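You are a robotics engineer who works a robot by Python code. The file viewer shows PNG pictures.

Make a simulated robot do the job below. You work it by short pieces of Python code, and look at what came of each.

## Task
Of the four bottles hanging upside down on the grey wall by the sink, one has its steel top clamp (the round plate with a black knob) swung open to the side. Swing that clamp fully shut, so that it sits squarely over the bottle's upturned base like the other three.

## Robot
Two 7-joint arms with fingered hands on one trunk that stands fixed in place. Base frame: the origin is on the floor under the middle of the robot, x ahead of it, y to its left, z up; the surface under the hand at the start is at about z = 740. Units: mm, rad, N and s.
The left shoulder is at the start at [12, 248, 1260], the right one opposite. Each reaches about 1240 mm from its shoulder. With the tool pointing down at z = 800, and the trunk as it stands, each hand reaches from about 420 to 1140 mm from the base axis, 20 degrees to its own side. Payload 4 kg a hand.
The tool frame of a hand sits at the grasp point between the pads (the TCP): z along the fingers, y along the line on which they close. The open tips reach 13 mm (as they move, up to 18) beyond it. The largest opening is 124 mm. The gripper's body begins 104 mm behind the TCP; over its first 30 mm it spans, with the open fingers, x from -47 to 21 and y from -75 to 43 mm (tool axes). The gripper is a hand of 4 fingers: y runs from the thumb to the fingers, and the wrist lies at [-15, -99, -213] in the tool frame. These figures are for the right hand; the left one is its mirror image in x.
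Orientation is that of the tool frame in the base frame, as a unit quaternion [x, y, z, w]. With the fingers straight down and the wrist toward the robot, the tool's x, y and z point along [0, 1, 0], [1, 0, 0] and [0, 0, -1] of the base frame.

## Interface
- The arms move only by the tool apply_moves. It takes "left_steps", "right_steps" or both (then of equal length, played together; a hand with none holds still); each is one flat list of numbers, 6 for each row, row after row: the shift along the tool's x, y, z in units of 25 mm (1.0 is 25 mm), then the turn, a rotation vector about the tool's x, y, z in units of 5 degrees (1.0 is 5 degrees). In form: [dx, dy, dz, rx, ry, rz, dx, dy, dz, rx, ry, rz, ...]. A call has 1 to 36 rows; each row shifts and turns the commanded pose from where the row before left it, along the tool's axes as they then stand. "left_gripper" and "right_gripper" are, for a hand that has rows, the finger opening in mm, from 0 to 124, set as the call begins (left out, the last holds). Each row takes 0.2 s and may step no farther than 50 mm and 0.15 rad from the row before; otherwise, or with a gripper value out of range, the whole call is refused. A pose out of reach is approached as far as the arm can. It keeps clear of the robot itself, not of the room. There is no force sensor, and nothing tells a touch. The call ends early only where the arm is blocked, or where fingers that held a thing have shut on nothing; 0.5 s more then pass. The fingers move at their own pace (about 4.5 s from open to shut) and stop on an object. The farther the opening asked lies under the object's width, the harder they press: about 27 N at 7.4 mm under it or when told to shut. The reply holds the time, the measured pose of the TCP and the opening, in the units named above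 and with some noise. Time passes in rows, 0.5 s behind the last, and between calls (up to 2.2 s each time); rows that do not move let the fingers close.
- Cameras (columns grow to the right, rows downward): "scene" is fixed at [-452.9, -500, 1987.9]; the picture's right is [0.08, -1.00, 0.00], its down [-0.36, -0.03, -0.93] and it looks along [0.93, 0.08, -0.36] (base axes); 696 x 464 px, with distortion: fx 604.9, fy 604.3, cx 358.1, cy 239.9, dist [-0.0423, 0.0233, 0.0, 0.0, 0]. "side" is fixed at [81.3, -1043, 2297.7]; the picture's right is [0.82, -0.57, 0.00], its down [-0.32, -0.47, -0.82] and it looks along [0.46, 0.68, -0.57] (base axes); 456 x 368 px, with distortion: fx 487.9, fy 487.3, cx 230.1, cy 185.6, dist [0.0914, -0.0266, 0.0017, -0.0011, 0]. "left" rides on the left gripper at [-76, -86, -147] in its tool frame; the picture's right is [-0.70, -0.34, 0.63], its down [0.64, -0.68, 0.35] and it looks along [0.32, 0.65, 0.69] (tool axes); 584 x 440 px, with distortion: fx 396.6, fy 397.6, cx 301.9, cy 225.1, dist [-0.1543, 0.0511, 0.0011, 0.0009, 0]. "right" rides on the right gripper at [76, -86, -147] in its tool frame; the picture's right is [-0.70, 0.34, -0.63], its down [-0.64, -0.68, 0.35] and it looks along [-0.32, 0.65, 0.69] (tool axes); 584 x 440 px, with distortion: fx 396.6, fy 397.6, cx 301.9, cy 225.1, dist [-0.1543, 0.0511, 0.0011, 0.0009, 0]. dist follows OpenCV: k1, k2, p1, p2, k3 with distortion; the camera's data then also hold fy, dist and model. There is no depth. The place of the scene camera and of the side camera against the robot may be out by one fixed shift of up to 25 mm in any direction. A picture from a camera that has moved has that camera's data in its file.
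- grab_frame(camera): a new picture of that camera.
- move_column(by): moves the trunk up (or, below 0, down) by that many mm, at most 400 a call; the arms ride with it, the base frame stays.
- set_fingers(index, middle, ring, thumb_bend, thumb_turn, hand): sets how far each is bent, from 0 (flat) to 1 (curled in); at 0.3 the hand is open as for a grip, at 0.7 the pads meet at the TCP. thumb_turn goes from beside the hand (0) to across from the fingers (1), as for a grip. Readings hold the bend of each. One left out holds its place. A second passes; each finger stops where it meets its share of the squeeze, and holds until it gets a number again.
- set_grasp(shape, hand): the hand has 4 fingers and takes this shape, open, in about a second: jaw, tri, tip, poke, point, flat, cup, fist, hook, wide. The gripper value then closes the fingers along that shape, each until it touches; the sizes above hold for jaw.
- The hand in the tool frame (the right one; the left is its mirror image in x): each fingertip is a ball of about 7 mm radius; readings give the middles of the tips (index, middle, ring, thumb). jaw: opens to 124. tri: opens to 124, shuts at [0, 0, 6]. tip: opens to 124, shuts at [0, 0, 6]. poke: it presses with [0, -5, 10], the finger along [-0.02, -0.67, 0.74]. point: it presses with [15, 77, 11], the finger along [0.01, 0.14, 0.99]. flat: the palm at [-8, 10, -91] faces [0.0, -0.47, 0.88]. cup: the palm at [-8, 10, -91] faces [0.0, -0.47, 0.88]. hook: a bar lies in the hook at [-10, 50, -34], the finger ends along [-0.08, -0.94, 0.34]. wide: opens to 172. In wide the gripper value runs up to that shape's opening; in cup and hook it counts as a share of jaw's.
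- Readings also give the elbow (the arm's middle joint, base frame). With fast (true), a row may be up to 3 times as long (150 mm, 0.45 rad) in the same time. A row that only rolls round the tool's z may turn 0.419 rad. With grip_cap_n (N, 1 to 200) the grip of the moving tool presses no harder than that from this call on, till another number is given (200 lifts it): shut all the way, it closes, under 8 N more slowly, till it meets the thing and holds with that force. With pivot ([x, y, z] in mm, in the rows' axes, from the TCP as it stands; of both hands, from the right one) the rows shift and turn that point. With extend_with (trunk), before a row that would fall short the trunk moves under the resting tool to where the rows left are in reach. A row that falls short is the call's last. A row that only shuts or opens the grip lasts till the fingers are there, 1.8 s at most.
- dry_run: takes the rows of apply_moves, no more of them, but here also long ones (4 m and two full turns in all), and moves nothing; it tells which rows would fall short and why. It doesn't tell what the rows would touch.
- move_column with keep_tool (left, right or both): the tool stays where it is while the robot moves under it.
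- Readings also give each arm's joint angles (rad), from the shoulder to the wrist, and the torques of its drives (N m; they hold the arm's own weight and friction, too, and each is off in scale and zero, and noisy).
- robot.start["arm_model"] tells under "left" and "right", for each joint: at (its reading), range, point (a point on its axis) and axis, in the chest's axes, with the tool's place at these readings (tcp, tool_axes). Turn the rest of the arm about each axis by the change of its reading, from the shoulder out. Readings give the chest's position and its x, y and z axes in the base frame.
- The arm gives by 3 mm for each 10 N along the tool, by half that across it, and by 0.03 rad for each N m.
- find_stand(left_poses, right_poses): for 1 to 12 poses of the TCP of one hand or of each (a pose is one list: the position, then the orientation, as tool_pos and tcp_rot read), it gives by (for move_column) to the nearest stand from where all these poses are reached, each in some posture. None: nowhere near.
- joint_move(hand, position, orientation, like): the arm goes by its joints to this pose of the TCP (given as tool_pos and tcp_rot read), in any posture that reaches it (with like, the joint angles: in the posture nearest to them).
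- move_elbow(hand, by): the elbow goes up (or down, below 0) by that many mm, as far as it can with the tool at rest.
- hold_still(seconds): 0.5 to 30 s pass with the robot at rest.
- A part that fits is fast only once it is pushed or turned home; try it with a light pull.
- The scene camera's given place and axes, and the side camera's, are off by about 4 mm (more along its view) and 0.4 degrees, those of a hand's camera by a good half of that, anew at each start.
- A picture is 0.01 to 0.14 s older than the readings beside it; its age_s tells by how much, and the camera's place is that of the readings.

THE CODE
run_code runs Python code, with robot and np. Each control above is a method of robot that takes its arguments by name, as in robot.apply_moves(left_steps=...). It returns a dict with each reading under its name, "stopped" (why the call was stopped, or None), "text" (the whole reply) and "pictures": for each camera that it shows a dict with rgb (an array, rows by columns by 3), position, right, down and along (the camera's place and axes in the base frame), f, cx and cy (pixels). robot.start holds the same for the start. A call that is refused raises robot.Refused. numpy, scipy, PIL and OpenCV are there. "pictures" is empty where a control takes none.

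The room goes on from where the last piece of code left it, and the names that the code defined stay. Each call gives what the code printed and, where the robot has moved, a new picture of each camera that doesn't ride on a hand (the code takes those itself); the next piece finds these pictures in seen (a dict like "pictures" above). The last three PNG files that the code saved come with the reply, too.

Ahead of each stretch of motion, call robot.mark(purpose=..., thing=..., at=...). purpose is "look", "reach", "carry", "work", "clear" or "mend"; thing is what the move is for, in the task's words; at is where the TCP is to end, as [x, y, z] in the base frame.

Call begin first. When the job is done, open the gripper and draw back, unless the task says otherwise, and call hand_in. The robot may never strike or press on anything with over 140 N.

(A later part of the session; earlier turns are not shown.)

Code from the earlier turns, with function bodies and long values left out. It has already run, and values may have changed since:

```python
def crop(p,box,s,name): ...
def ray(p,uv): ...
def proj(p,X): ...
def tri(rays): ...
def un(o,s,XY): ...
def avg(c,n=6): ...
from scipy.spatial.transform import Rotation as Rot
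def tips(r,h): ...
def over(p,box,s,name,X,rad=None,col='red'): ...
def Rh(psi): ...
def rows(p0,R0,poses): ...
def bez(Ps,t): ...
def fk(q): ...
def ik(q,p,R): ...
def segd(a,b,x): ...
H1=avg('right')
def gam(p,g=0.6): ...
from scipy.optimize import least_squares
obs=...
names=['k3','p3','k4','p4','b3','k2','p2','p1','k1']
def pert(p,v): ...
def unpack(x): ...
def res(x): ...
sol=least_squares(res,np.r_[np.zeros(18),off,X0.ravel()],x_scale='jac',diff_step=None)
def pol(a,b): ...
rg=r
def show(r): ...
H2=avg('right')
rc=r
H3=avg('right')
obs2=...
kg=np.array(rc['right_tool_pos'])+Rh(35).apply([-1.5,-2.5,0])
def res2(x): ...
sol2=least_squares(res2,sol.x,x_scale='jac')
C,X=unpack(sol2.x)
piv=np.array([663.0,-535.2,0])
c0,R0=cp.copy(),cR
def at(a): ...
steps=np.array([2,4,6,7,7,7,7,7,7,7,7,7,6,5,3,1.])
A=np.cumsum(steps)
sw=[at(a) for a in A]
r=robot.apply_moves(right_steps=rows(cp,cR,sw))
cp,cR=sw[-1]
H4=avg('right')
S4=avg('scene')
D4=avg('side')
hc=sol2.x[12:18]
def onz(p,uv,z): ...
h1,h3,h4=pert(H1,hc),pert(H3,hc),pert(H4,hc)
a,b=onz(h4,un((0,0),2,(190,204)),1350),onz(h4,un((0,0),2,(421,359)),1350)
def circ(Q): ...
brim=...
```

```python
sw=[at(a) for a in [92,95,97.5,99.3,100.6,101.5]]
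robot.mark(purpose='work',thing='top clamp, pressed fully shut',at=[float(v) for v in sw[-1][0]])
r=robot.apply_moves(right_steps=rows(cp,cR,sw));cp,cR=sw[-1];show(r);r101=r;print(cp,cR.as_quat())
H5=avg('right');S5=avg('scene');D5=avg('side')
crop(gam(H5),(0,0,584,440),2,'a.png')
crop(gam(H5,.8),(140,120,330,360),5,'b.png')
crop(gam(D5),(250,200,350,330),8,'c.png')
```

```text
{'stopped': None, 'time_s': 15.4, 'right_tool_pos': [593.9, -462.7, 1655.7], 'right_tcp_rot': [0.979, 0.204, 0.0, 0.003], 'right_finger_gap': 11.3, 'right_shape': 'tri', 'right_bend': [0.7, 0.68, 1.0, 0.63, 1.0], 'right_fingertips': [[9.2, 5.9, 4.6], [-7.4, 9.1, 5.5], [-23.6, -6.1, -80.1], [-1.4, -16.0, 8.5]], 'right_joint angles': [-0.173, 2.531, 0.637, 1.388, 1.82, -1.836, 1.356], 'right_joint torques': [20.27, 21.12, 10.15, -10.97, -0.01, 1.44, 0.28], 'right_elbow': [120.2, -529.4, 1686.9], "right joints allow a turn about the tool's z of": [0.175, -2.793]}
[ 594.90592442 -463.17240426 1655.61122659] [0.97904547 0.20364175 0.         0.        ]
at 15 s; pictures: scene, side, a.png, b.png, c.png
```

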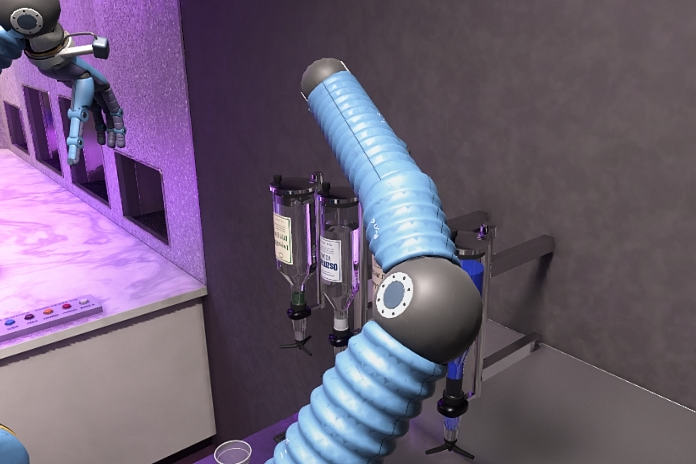

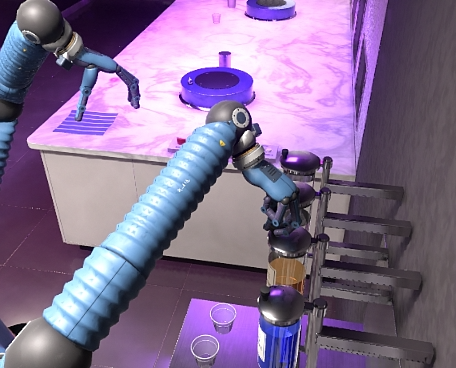

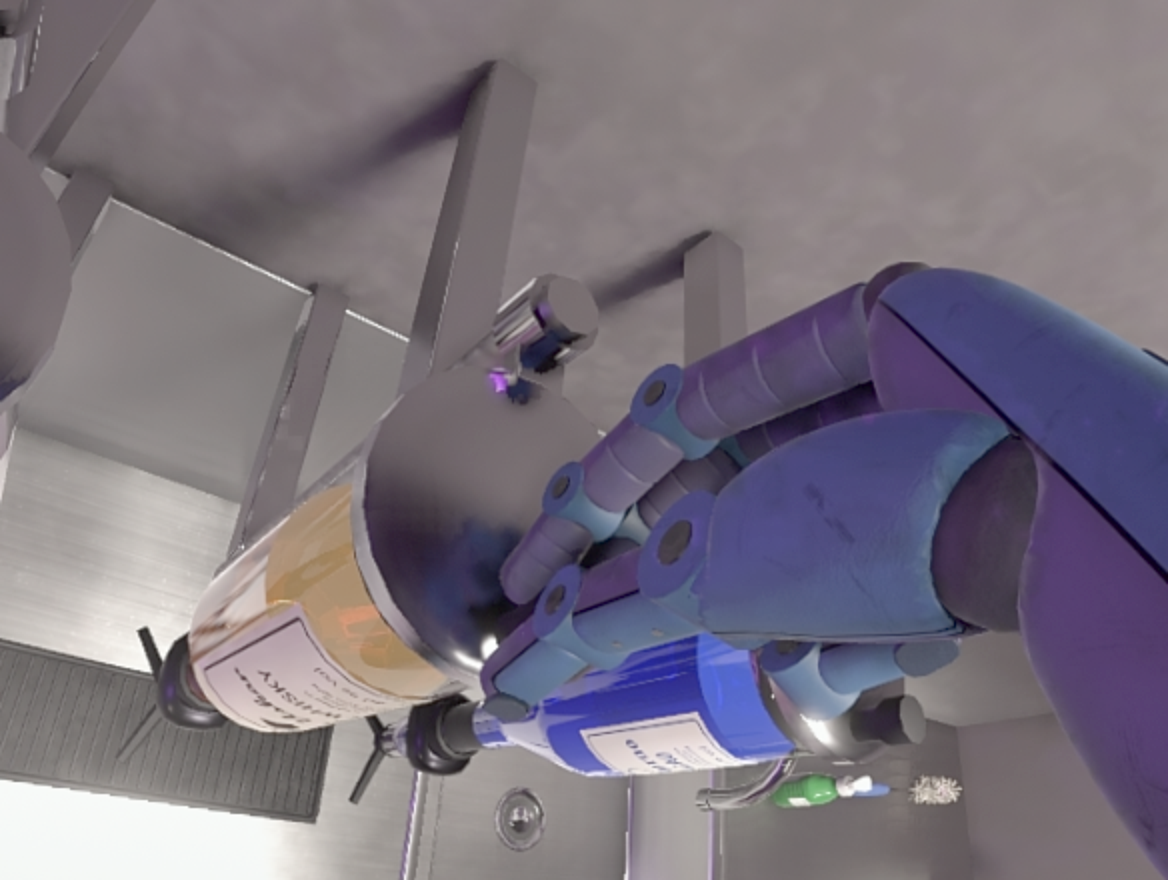

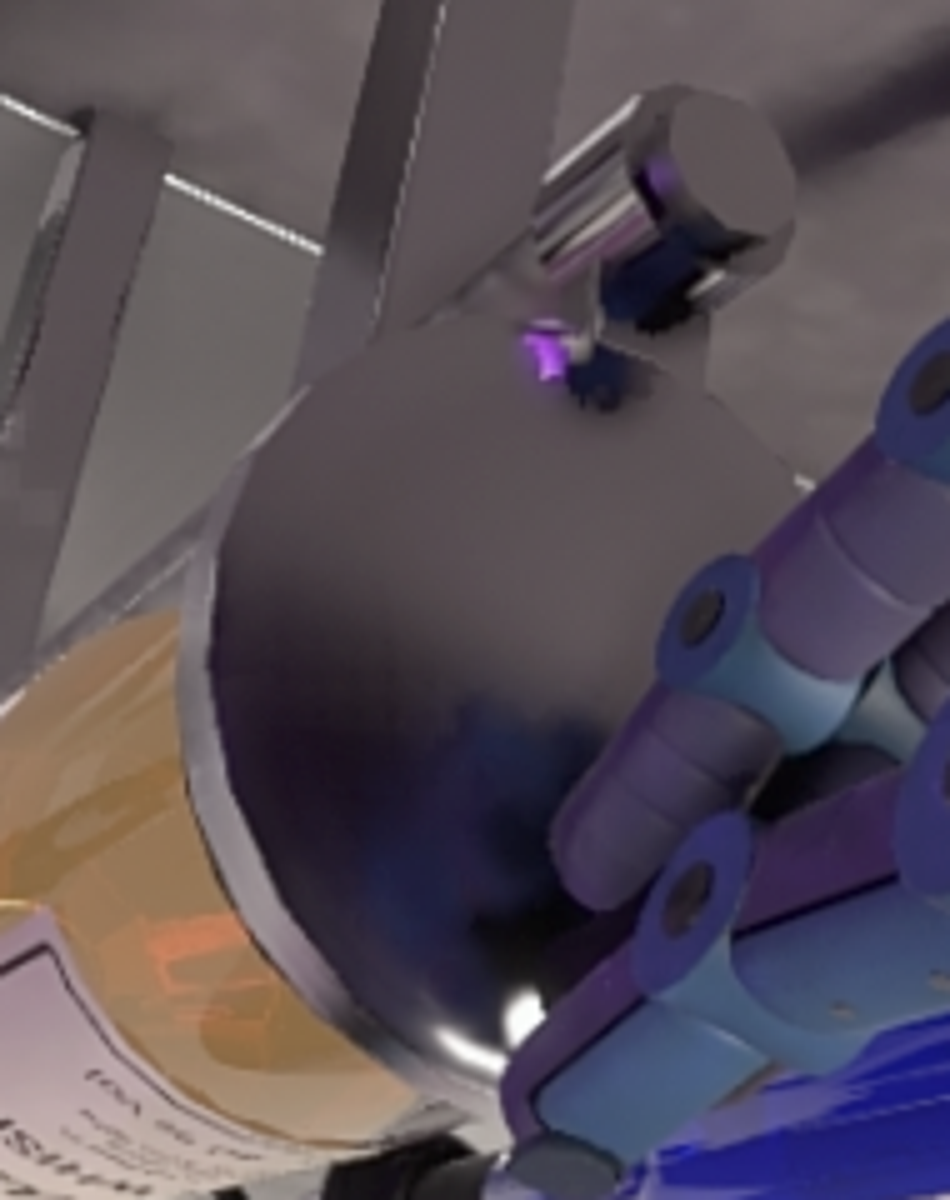

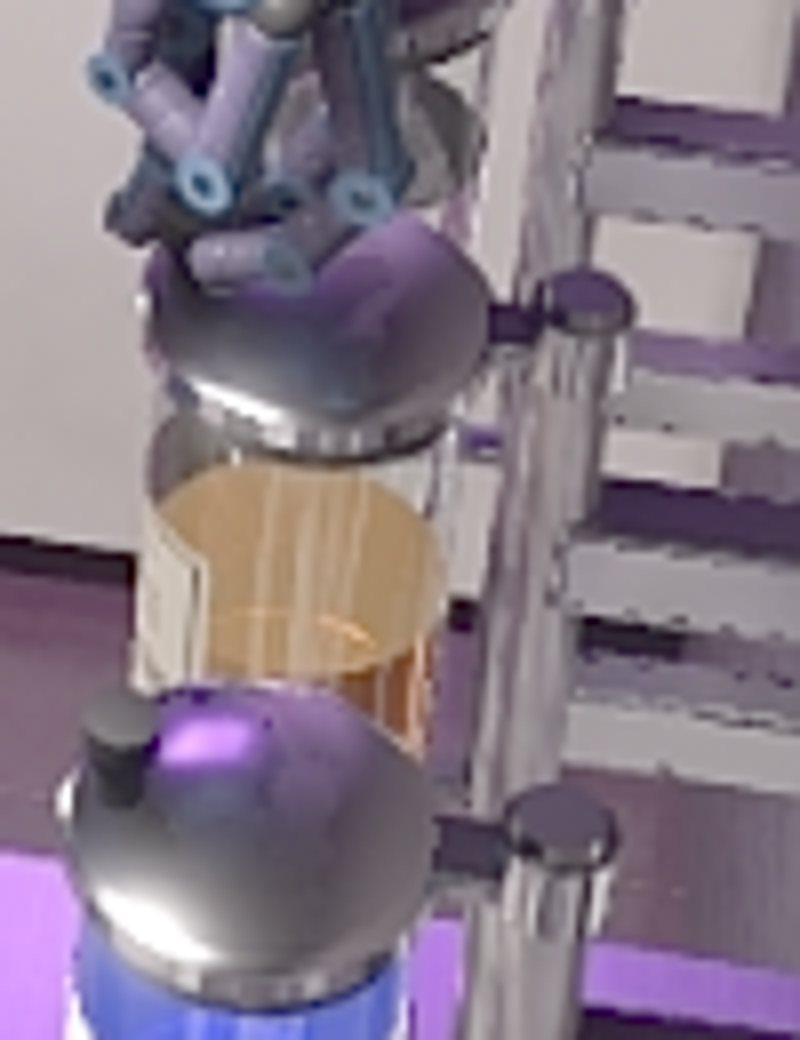

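```python
h5=pert(H5,hc)
rim1=[(340,266),(240,298),(165,352),(110,425),(82,540),(82,650),(115,760),(175,845),(260,915),(340,952),(460,958),(712,690),(714,590),(685,500),(620,395),(545,326)]
rim5=[(460,316),(385,336),(310,390),(250,462),(218,560),(212,670),(232,790),(280,905),(350,1000),(430,1060),(710,394),(795,478),(620,343)]
rim4=[(470,320),(395,340),(320,388),(258,462),(222,560),(214,670),(232,790),(280,905),(345,1000),(430,1062),(718,396),(800,482)]
Pp=tri([ray(h4,un((140,120),5,(742,172))),ray(h5,un((140,120),5,(731,166))),ray(h1,un((130,160),5,(565,127)))]);print(Pp);Pp=Pp[0]
for z in (1628,1631,1634,1637):
    out=[]
    for h,o,rim in[(h1,(130,160),rim1),(h4,(140,120),rim4),(h5,(140,120),rim5)]:
        c,R,e=circ([onz(h,un(o,5,q),z) for q in rim]);d=c-Pp[:2];out.append(np.round([*c,R,np.hypot(*d),np.degrees(np.arctan2(d[1],d[0]))%360],1))
    print(z,*out)
brim4=[(320,372),(240,398),(165,455),(110,540),(86,650),(92,770),(135,890),(205,975),(290,1035)]
for z in (1614,1617,1620,1623):
    print('bottle',z,[np.round(np.r_[circ([onz(h,un(o,5,q),z) for q in rim])[:2]],1) for h,o,rim in[(h1,(70,40),brim),(h4,(140,120),brim4)]])
```

```text
(array([ 660.70114905, -535.98340404, 1648.88053158]), [np.float64(0.33472915244604967), np.float64(0.42030706772546705), np.float64(0.10442065311454533)])
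1628 [ 626.6 -589.2   46.3   63.2  237.4] [ 607.9 -504.1   46.6   61.6  148.8] [ 615.3 -495.4   46.6   60.9  138.2]
1631 [ 624.8 -589.4   45.7   64.4  236.1] [ 607.7 -501.7   45.8   63.1  147.1] [ 615.5 -493.    45.8   62.4  136.4]
1634 [ 623.  -589.7   45.1   65.6  234.9] [ 607.4 -499.3   45.    64.7  145.5] [ 615.7 -490.6   45.    64.   134.7]
1637 [ 621.2 -589.9   44.5   66.9  233.7] [ 607.1 -496.9   44.1   66.3  143.9] [ 615.9 -488.1   44.2   65.6  133.1]
bottle 1614 [array([ 617.2, -487.6,   41.5]), array([ 614.3, -492.7,   41.6])]
bottle 1617 [array([ 615.6, -489.1,   40.9]), array([ 614. , -490.7,   41. ])]
bottle 1620 [array([ 614. , -490.6,   40.4]), array([ 613.6, -488.7,   40.3])]
bottle 1623 [array([ 612.4, -492. ,   39.9]), array([ 613.3, -486.6,   39.6])]
at 15 s; pictures: none, as the robot has not moved
```

```python
end=np.array([460,-450,1755.])
N=10;tt=[(1-np.cos(np.pi*i/N))/2*0.6+0.4*i/N for i in range(1,N+1)]
back=[(bez([cp,cp+[0,0,70],cp+[-40,5,98],end],t),Rh(-66.5+26.5*t**1.5)) for t in tt]
d=robot.dry_run(right_steps=rows(cp,cR,back))['text'];print(d)
assert d.startswith('every row')
robot.mark(purpose='clear',thing='knob of the shut top clamp',at=[float(v) for v in end])
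r=robot.apply_moves(right_steps=[0]*6,right_gripper=42);show(r)
assert r['right_finger_gap']>32
r=robot.apply_moves(right_steps=rows(cp,cR,back),right_gripper=90);cp,cR=back[-1];show(r)
H6=avg('right');S6=avg('scene');D6=avg('side')
crop(gam(H6),(0,0,584,440),2,'a.png')
crop(gam(D6,.8),(235,135,365,345),5,'b.png')
```

```text
every row is in reach
right fingertips at the last pose, as now bent (base frame): [[471.0, -446.0, 1751.0], [463.0, -461.0, 1751.0], [440.0, -463.0, 1836.0], [448.0, -439.0, 1748.0]]
{'stopped': None, 'time_s': 17.1, 'right_tool_pos': [596.3, -461.6, 1656.6], 'right_tcp_rot': [0.979, 0.204, -0.001, 0.001], 'right_finger_gap': 42.9, 'right_shape': 'tri', 'right_bend': [0.57, 0.56, 0.95, 0.56, 1.0], 'right_fingertips': [[9.0, 27.8, 5.4], [-7.0, 28.8, 5.4], [-23.8, -10.4, -67.0], [0.2, -30.0, 7.2]], 'right_joint angles': [-0.175, 2.531, 0.639, 1.384, 1.824, -1.838, 1.356], 'right_joint torques': [22.99, 18.54, 8.8, -11.03, -0.78, 0.17, 0.03], 'right_elbow': [122.6, -530.0, 1681.8], "right joints allow a turn about the tool's z of": [0.175, -2.793]}
{'stopped': None, 'time_s': 19.5, 'right_tool_pos': [460.1, -449.0, 1757.0], 'right_tcp_rot': [0.906, 0.423, 0.001, 0.001], 'right_finger_gap': 89.9, 'right_shape': 'tri', 'right_bend': [0.41, 0.41, 0.95, 0.41, 0.99], 'right_fingertips': [[8.9, 51.7, 4.7], [-7.6, 51.9, 5.1], [-23.8, -10.4, -67.0], [0.6, -53.2, 6.7]], 'right_joint angles': [0.016, 2.438, 0.768, 1.405, 1.904, -1.864, 0.941], 'right_joint torques': [12.1, 22.28, 7.42, -10.01, -0.53, 0.41, -0.06], 'right_elbow': [34.6, -567.9, 1673.2], "right joints allow a turn about the tool's z of": [0.349, -2.094]}
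at 20 s; pictures: scene, side, a.png, b.png
```

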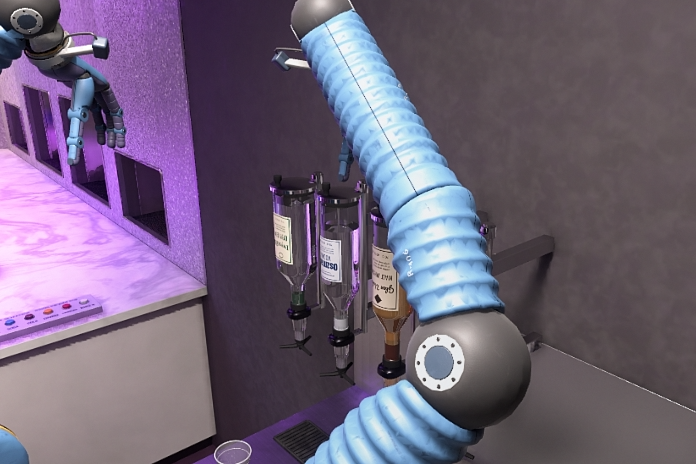

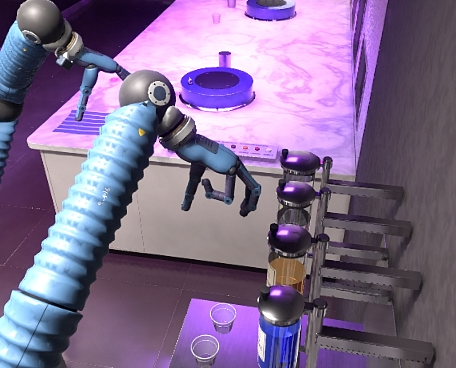

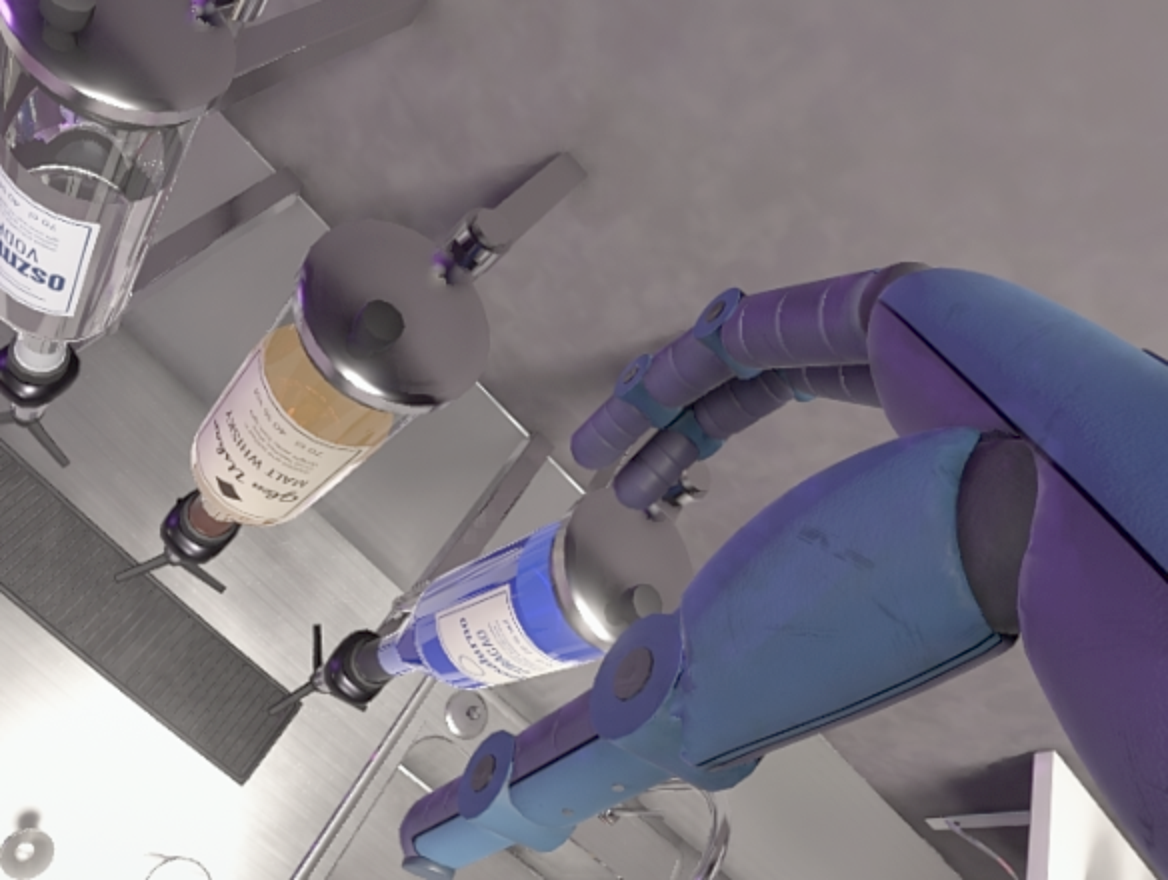

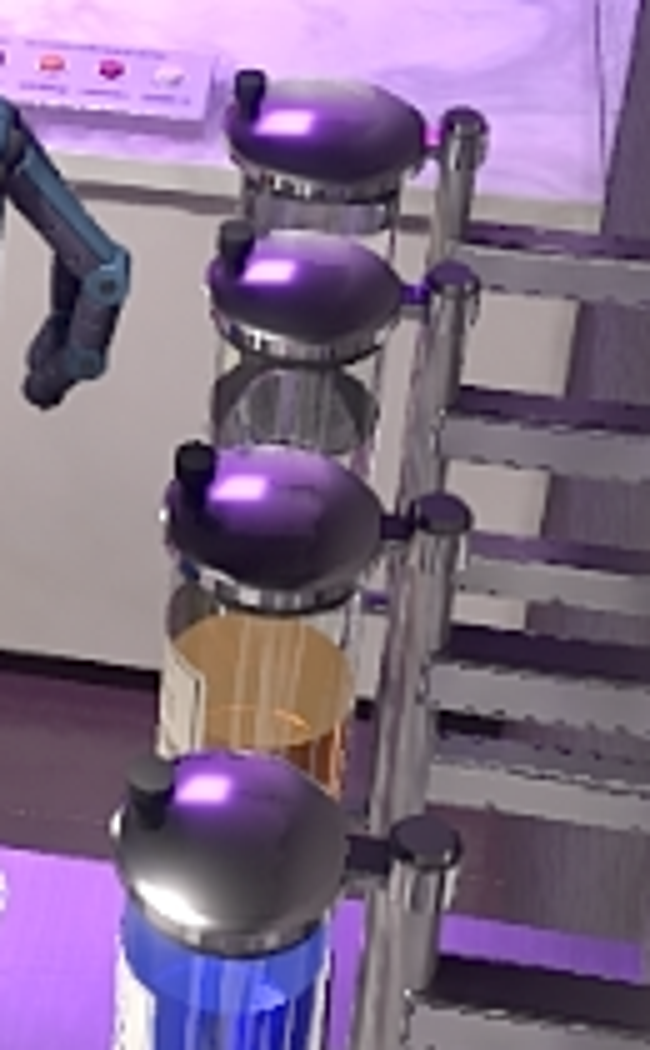

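```python
d6=C['D']
for n,k,p in [('1',(250,80),(464,121)),('2',(236,232),(453,276)),('3',(195,458),(443,510)),('4',(150,775),(425,836))]:
    zp=X['p'+n][2];a=onz(d6,un((235,135),5,k),zp+14.3)-onz(d6,un((235,135),5,p),zp);print(n,np.round(np.degrees(np.arctan2(a[1],a[0])),1))
h6=pert(H6,hc);a=onz(h6,un((0,0),2,(384,322)),1662)-onz(h6,un((0,0),2,(492,227)),1648);print(np.degrees(np.arctan2(a[1],a[0])),np.hypot(*a[:2]))
```

```text
1 136.6
2 137.2
3 137.0
4 137.1
135.4383334715447 99.13805898214684
at 20 s; pictures: none, as the robot has not moved
```

Request:
hand_in()

```text
Handed in.
```

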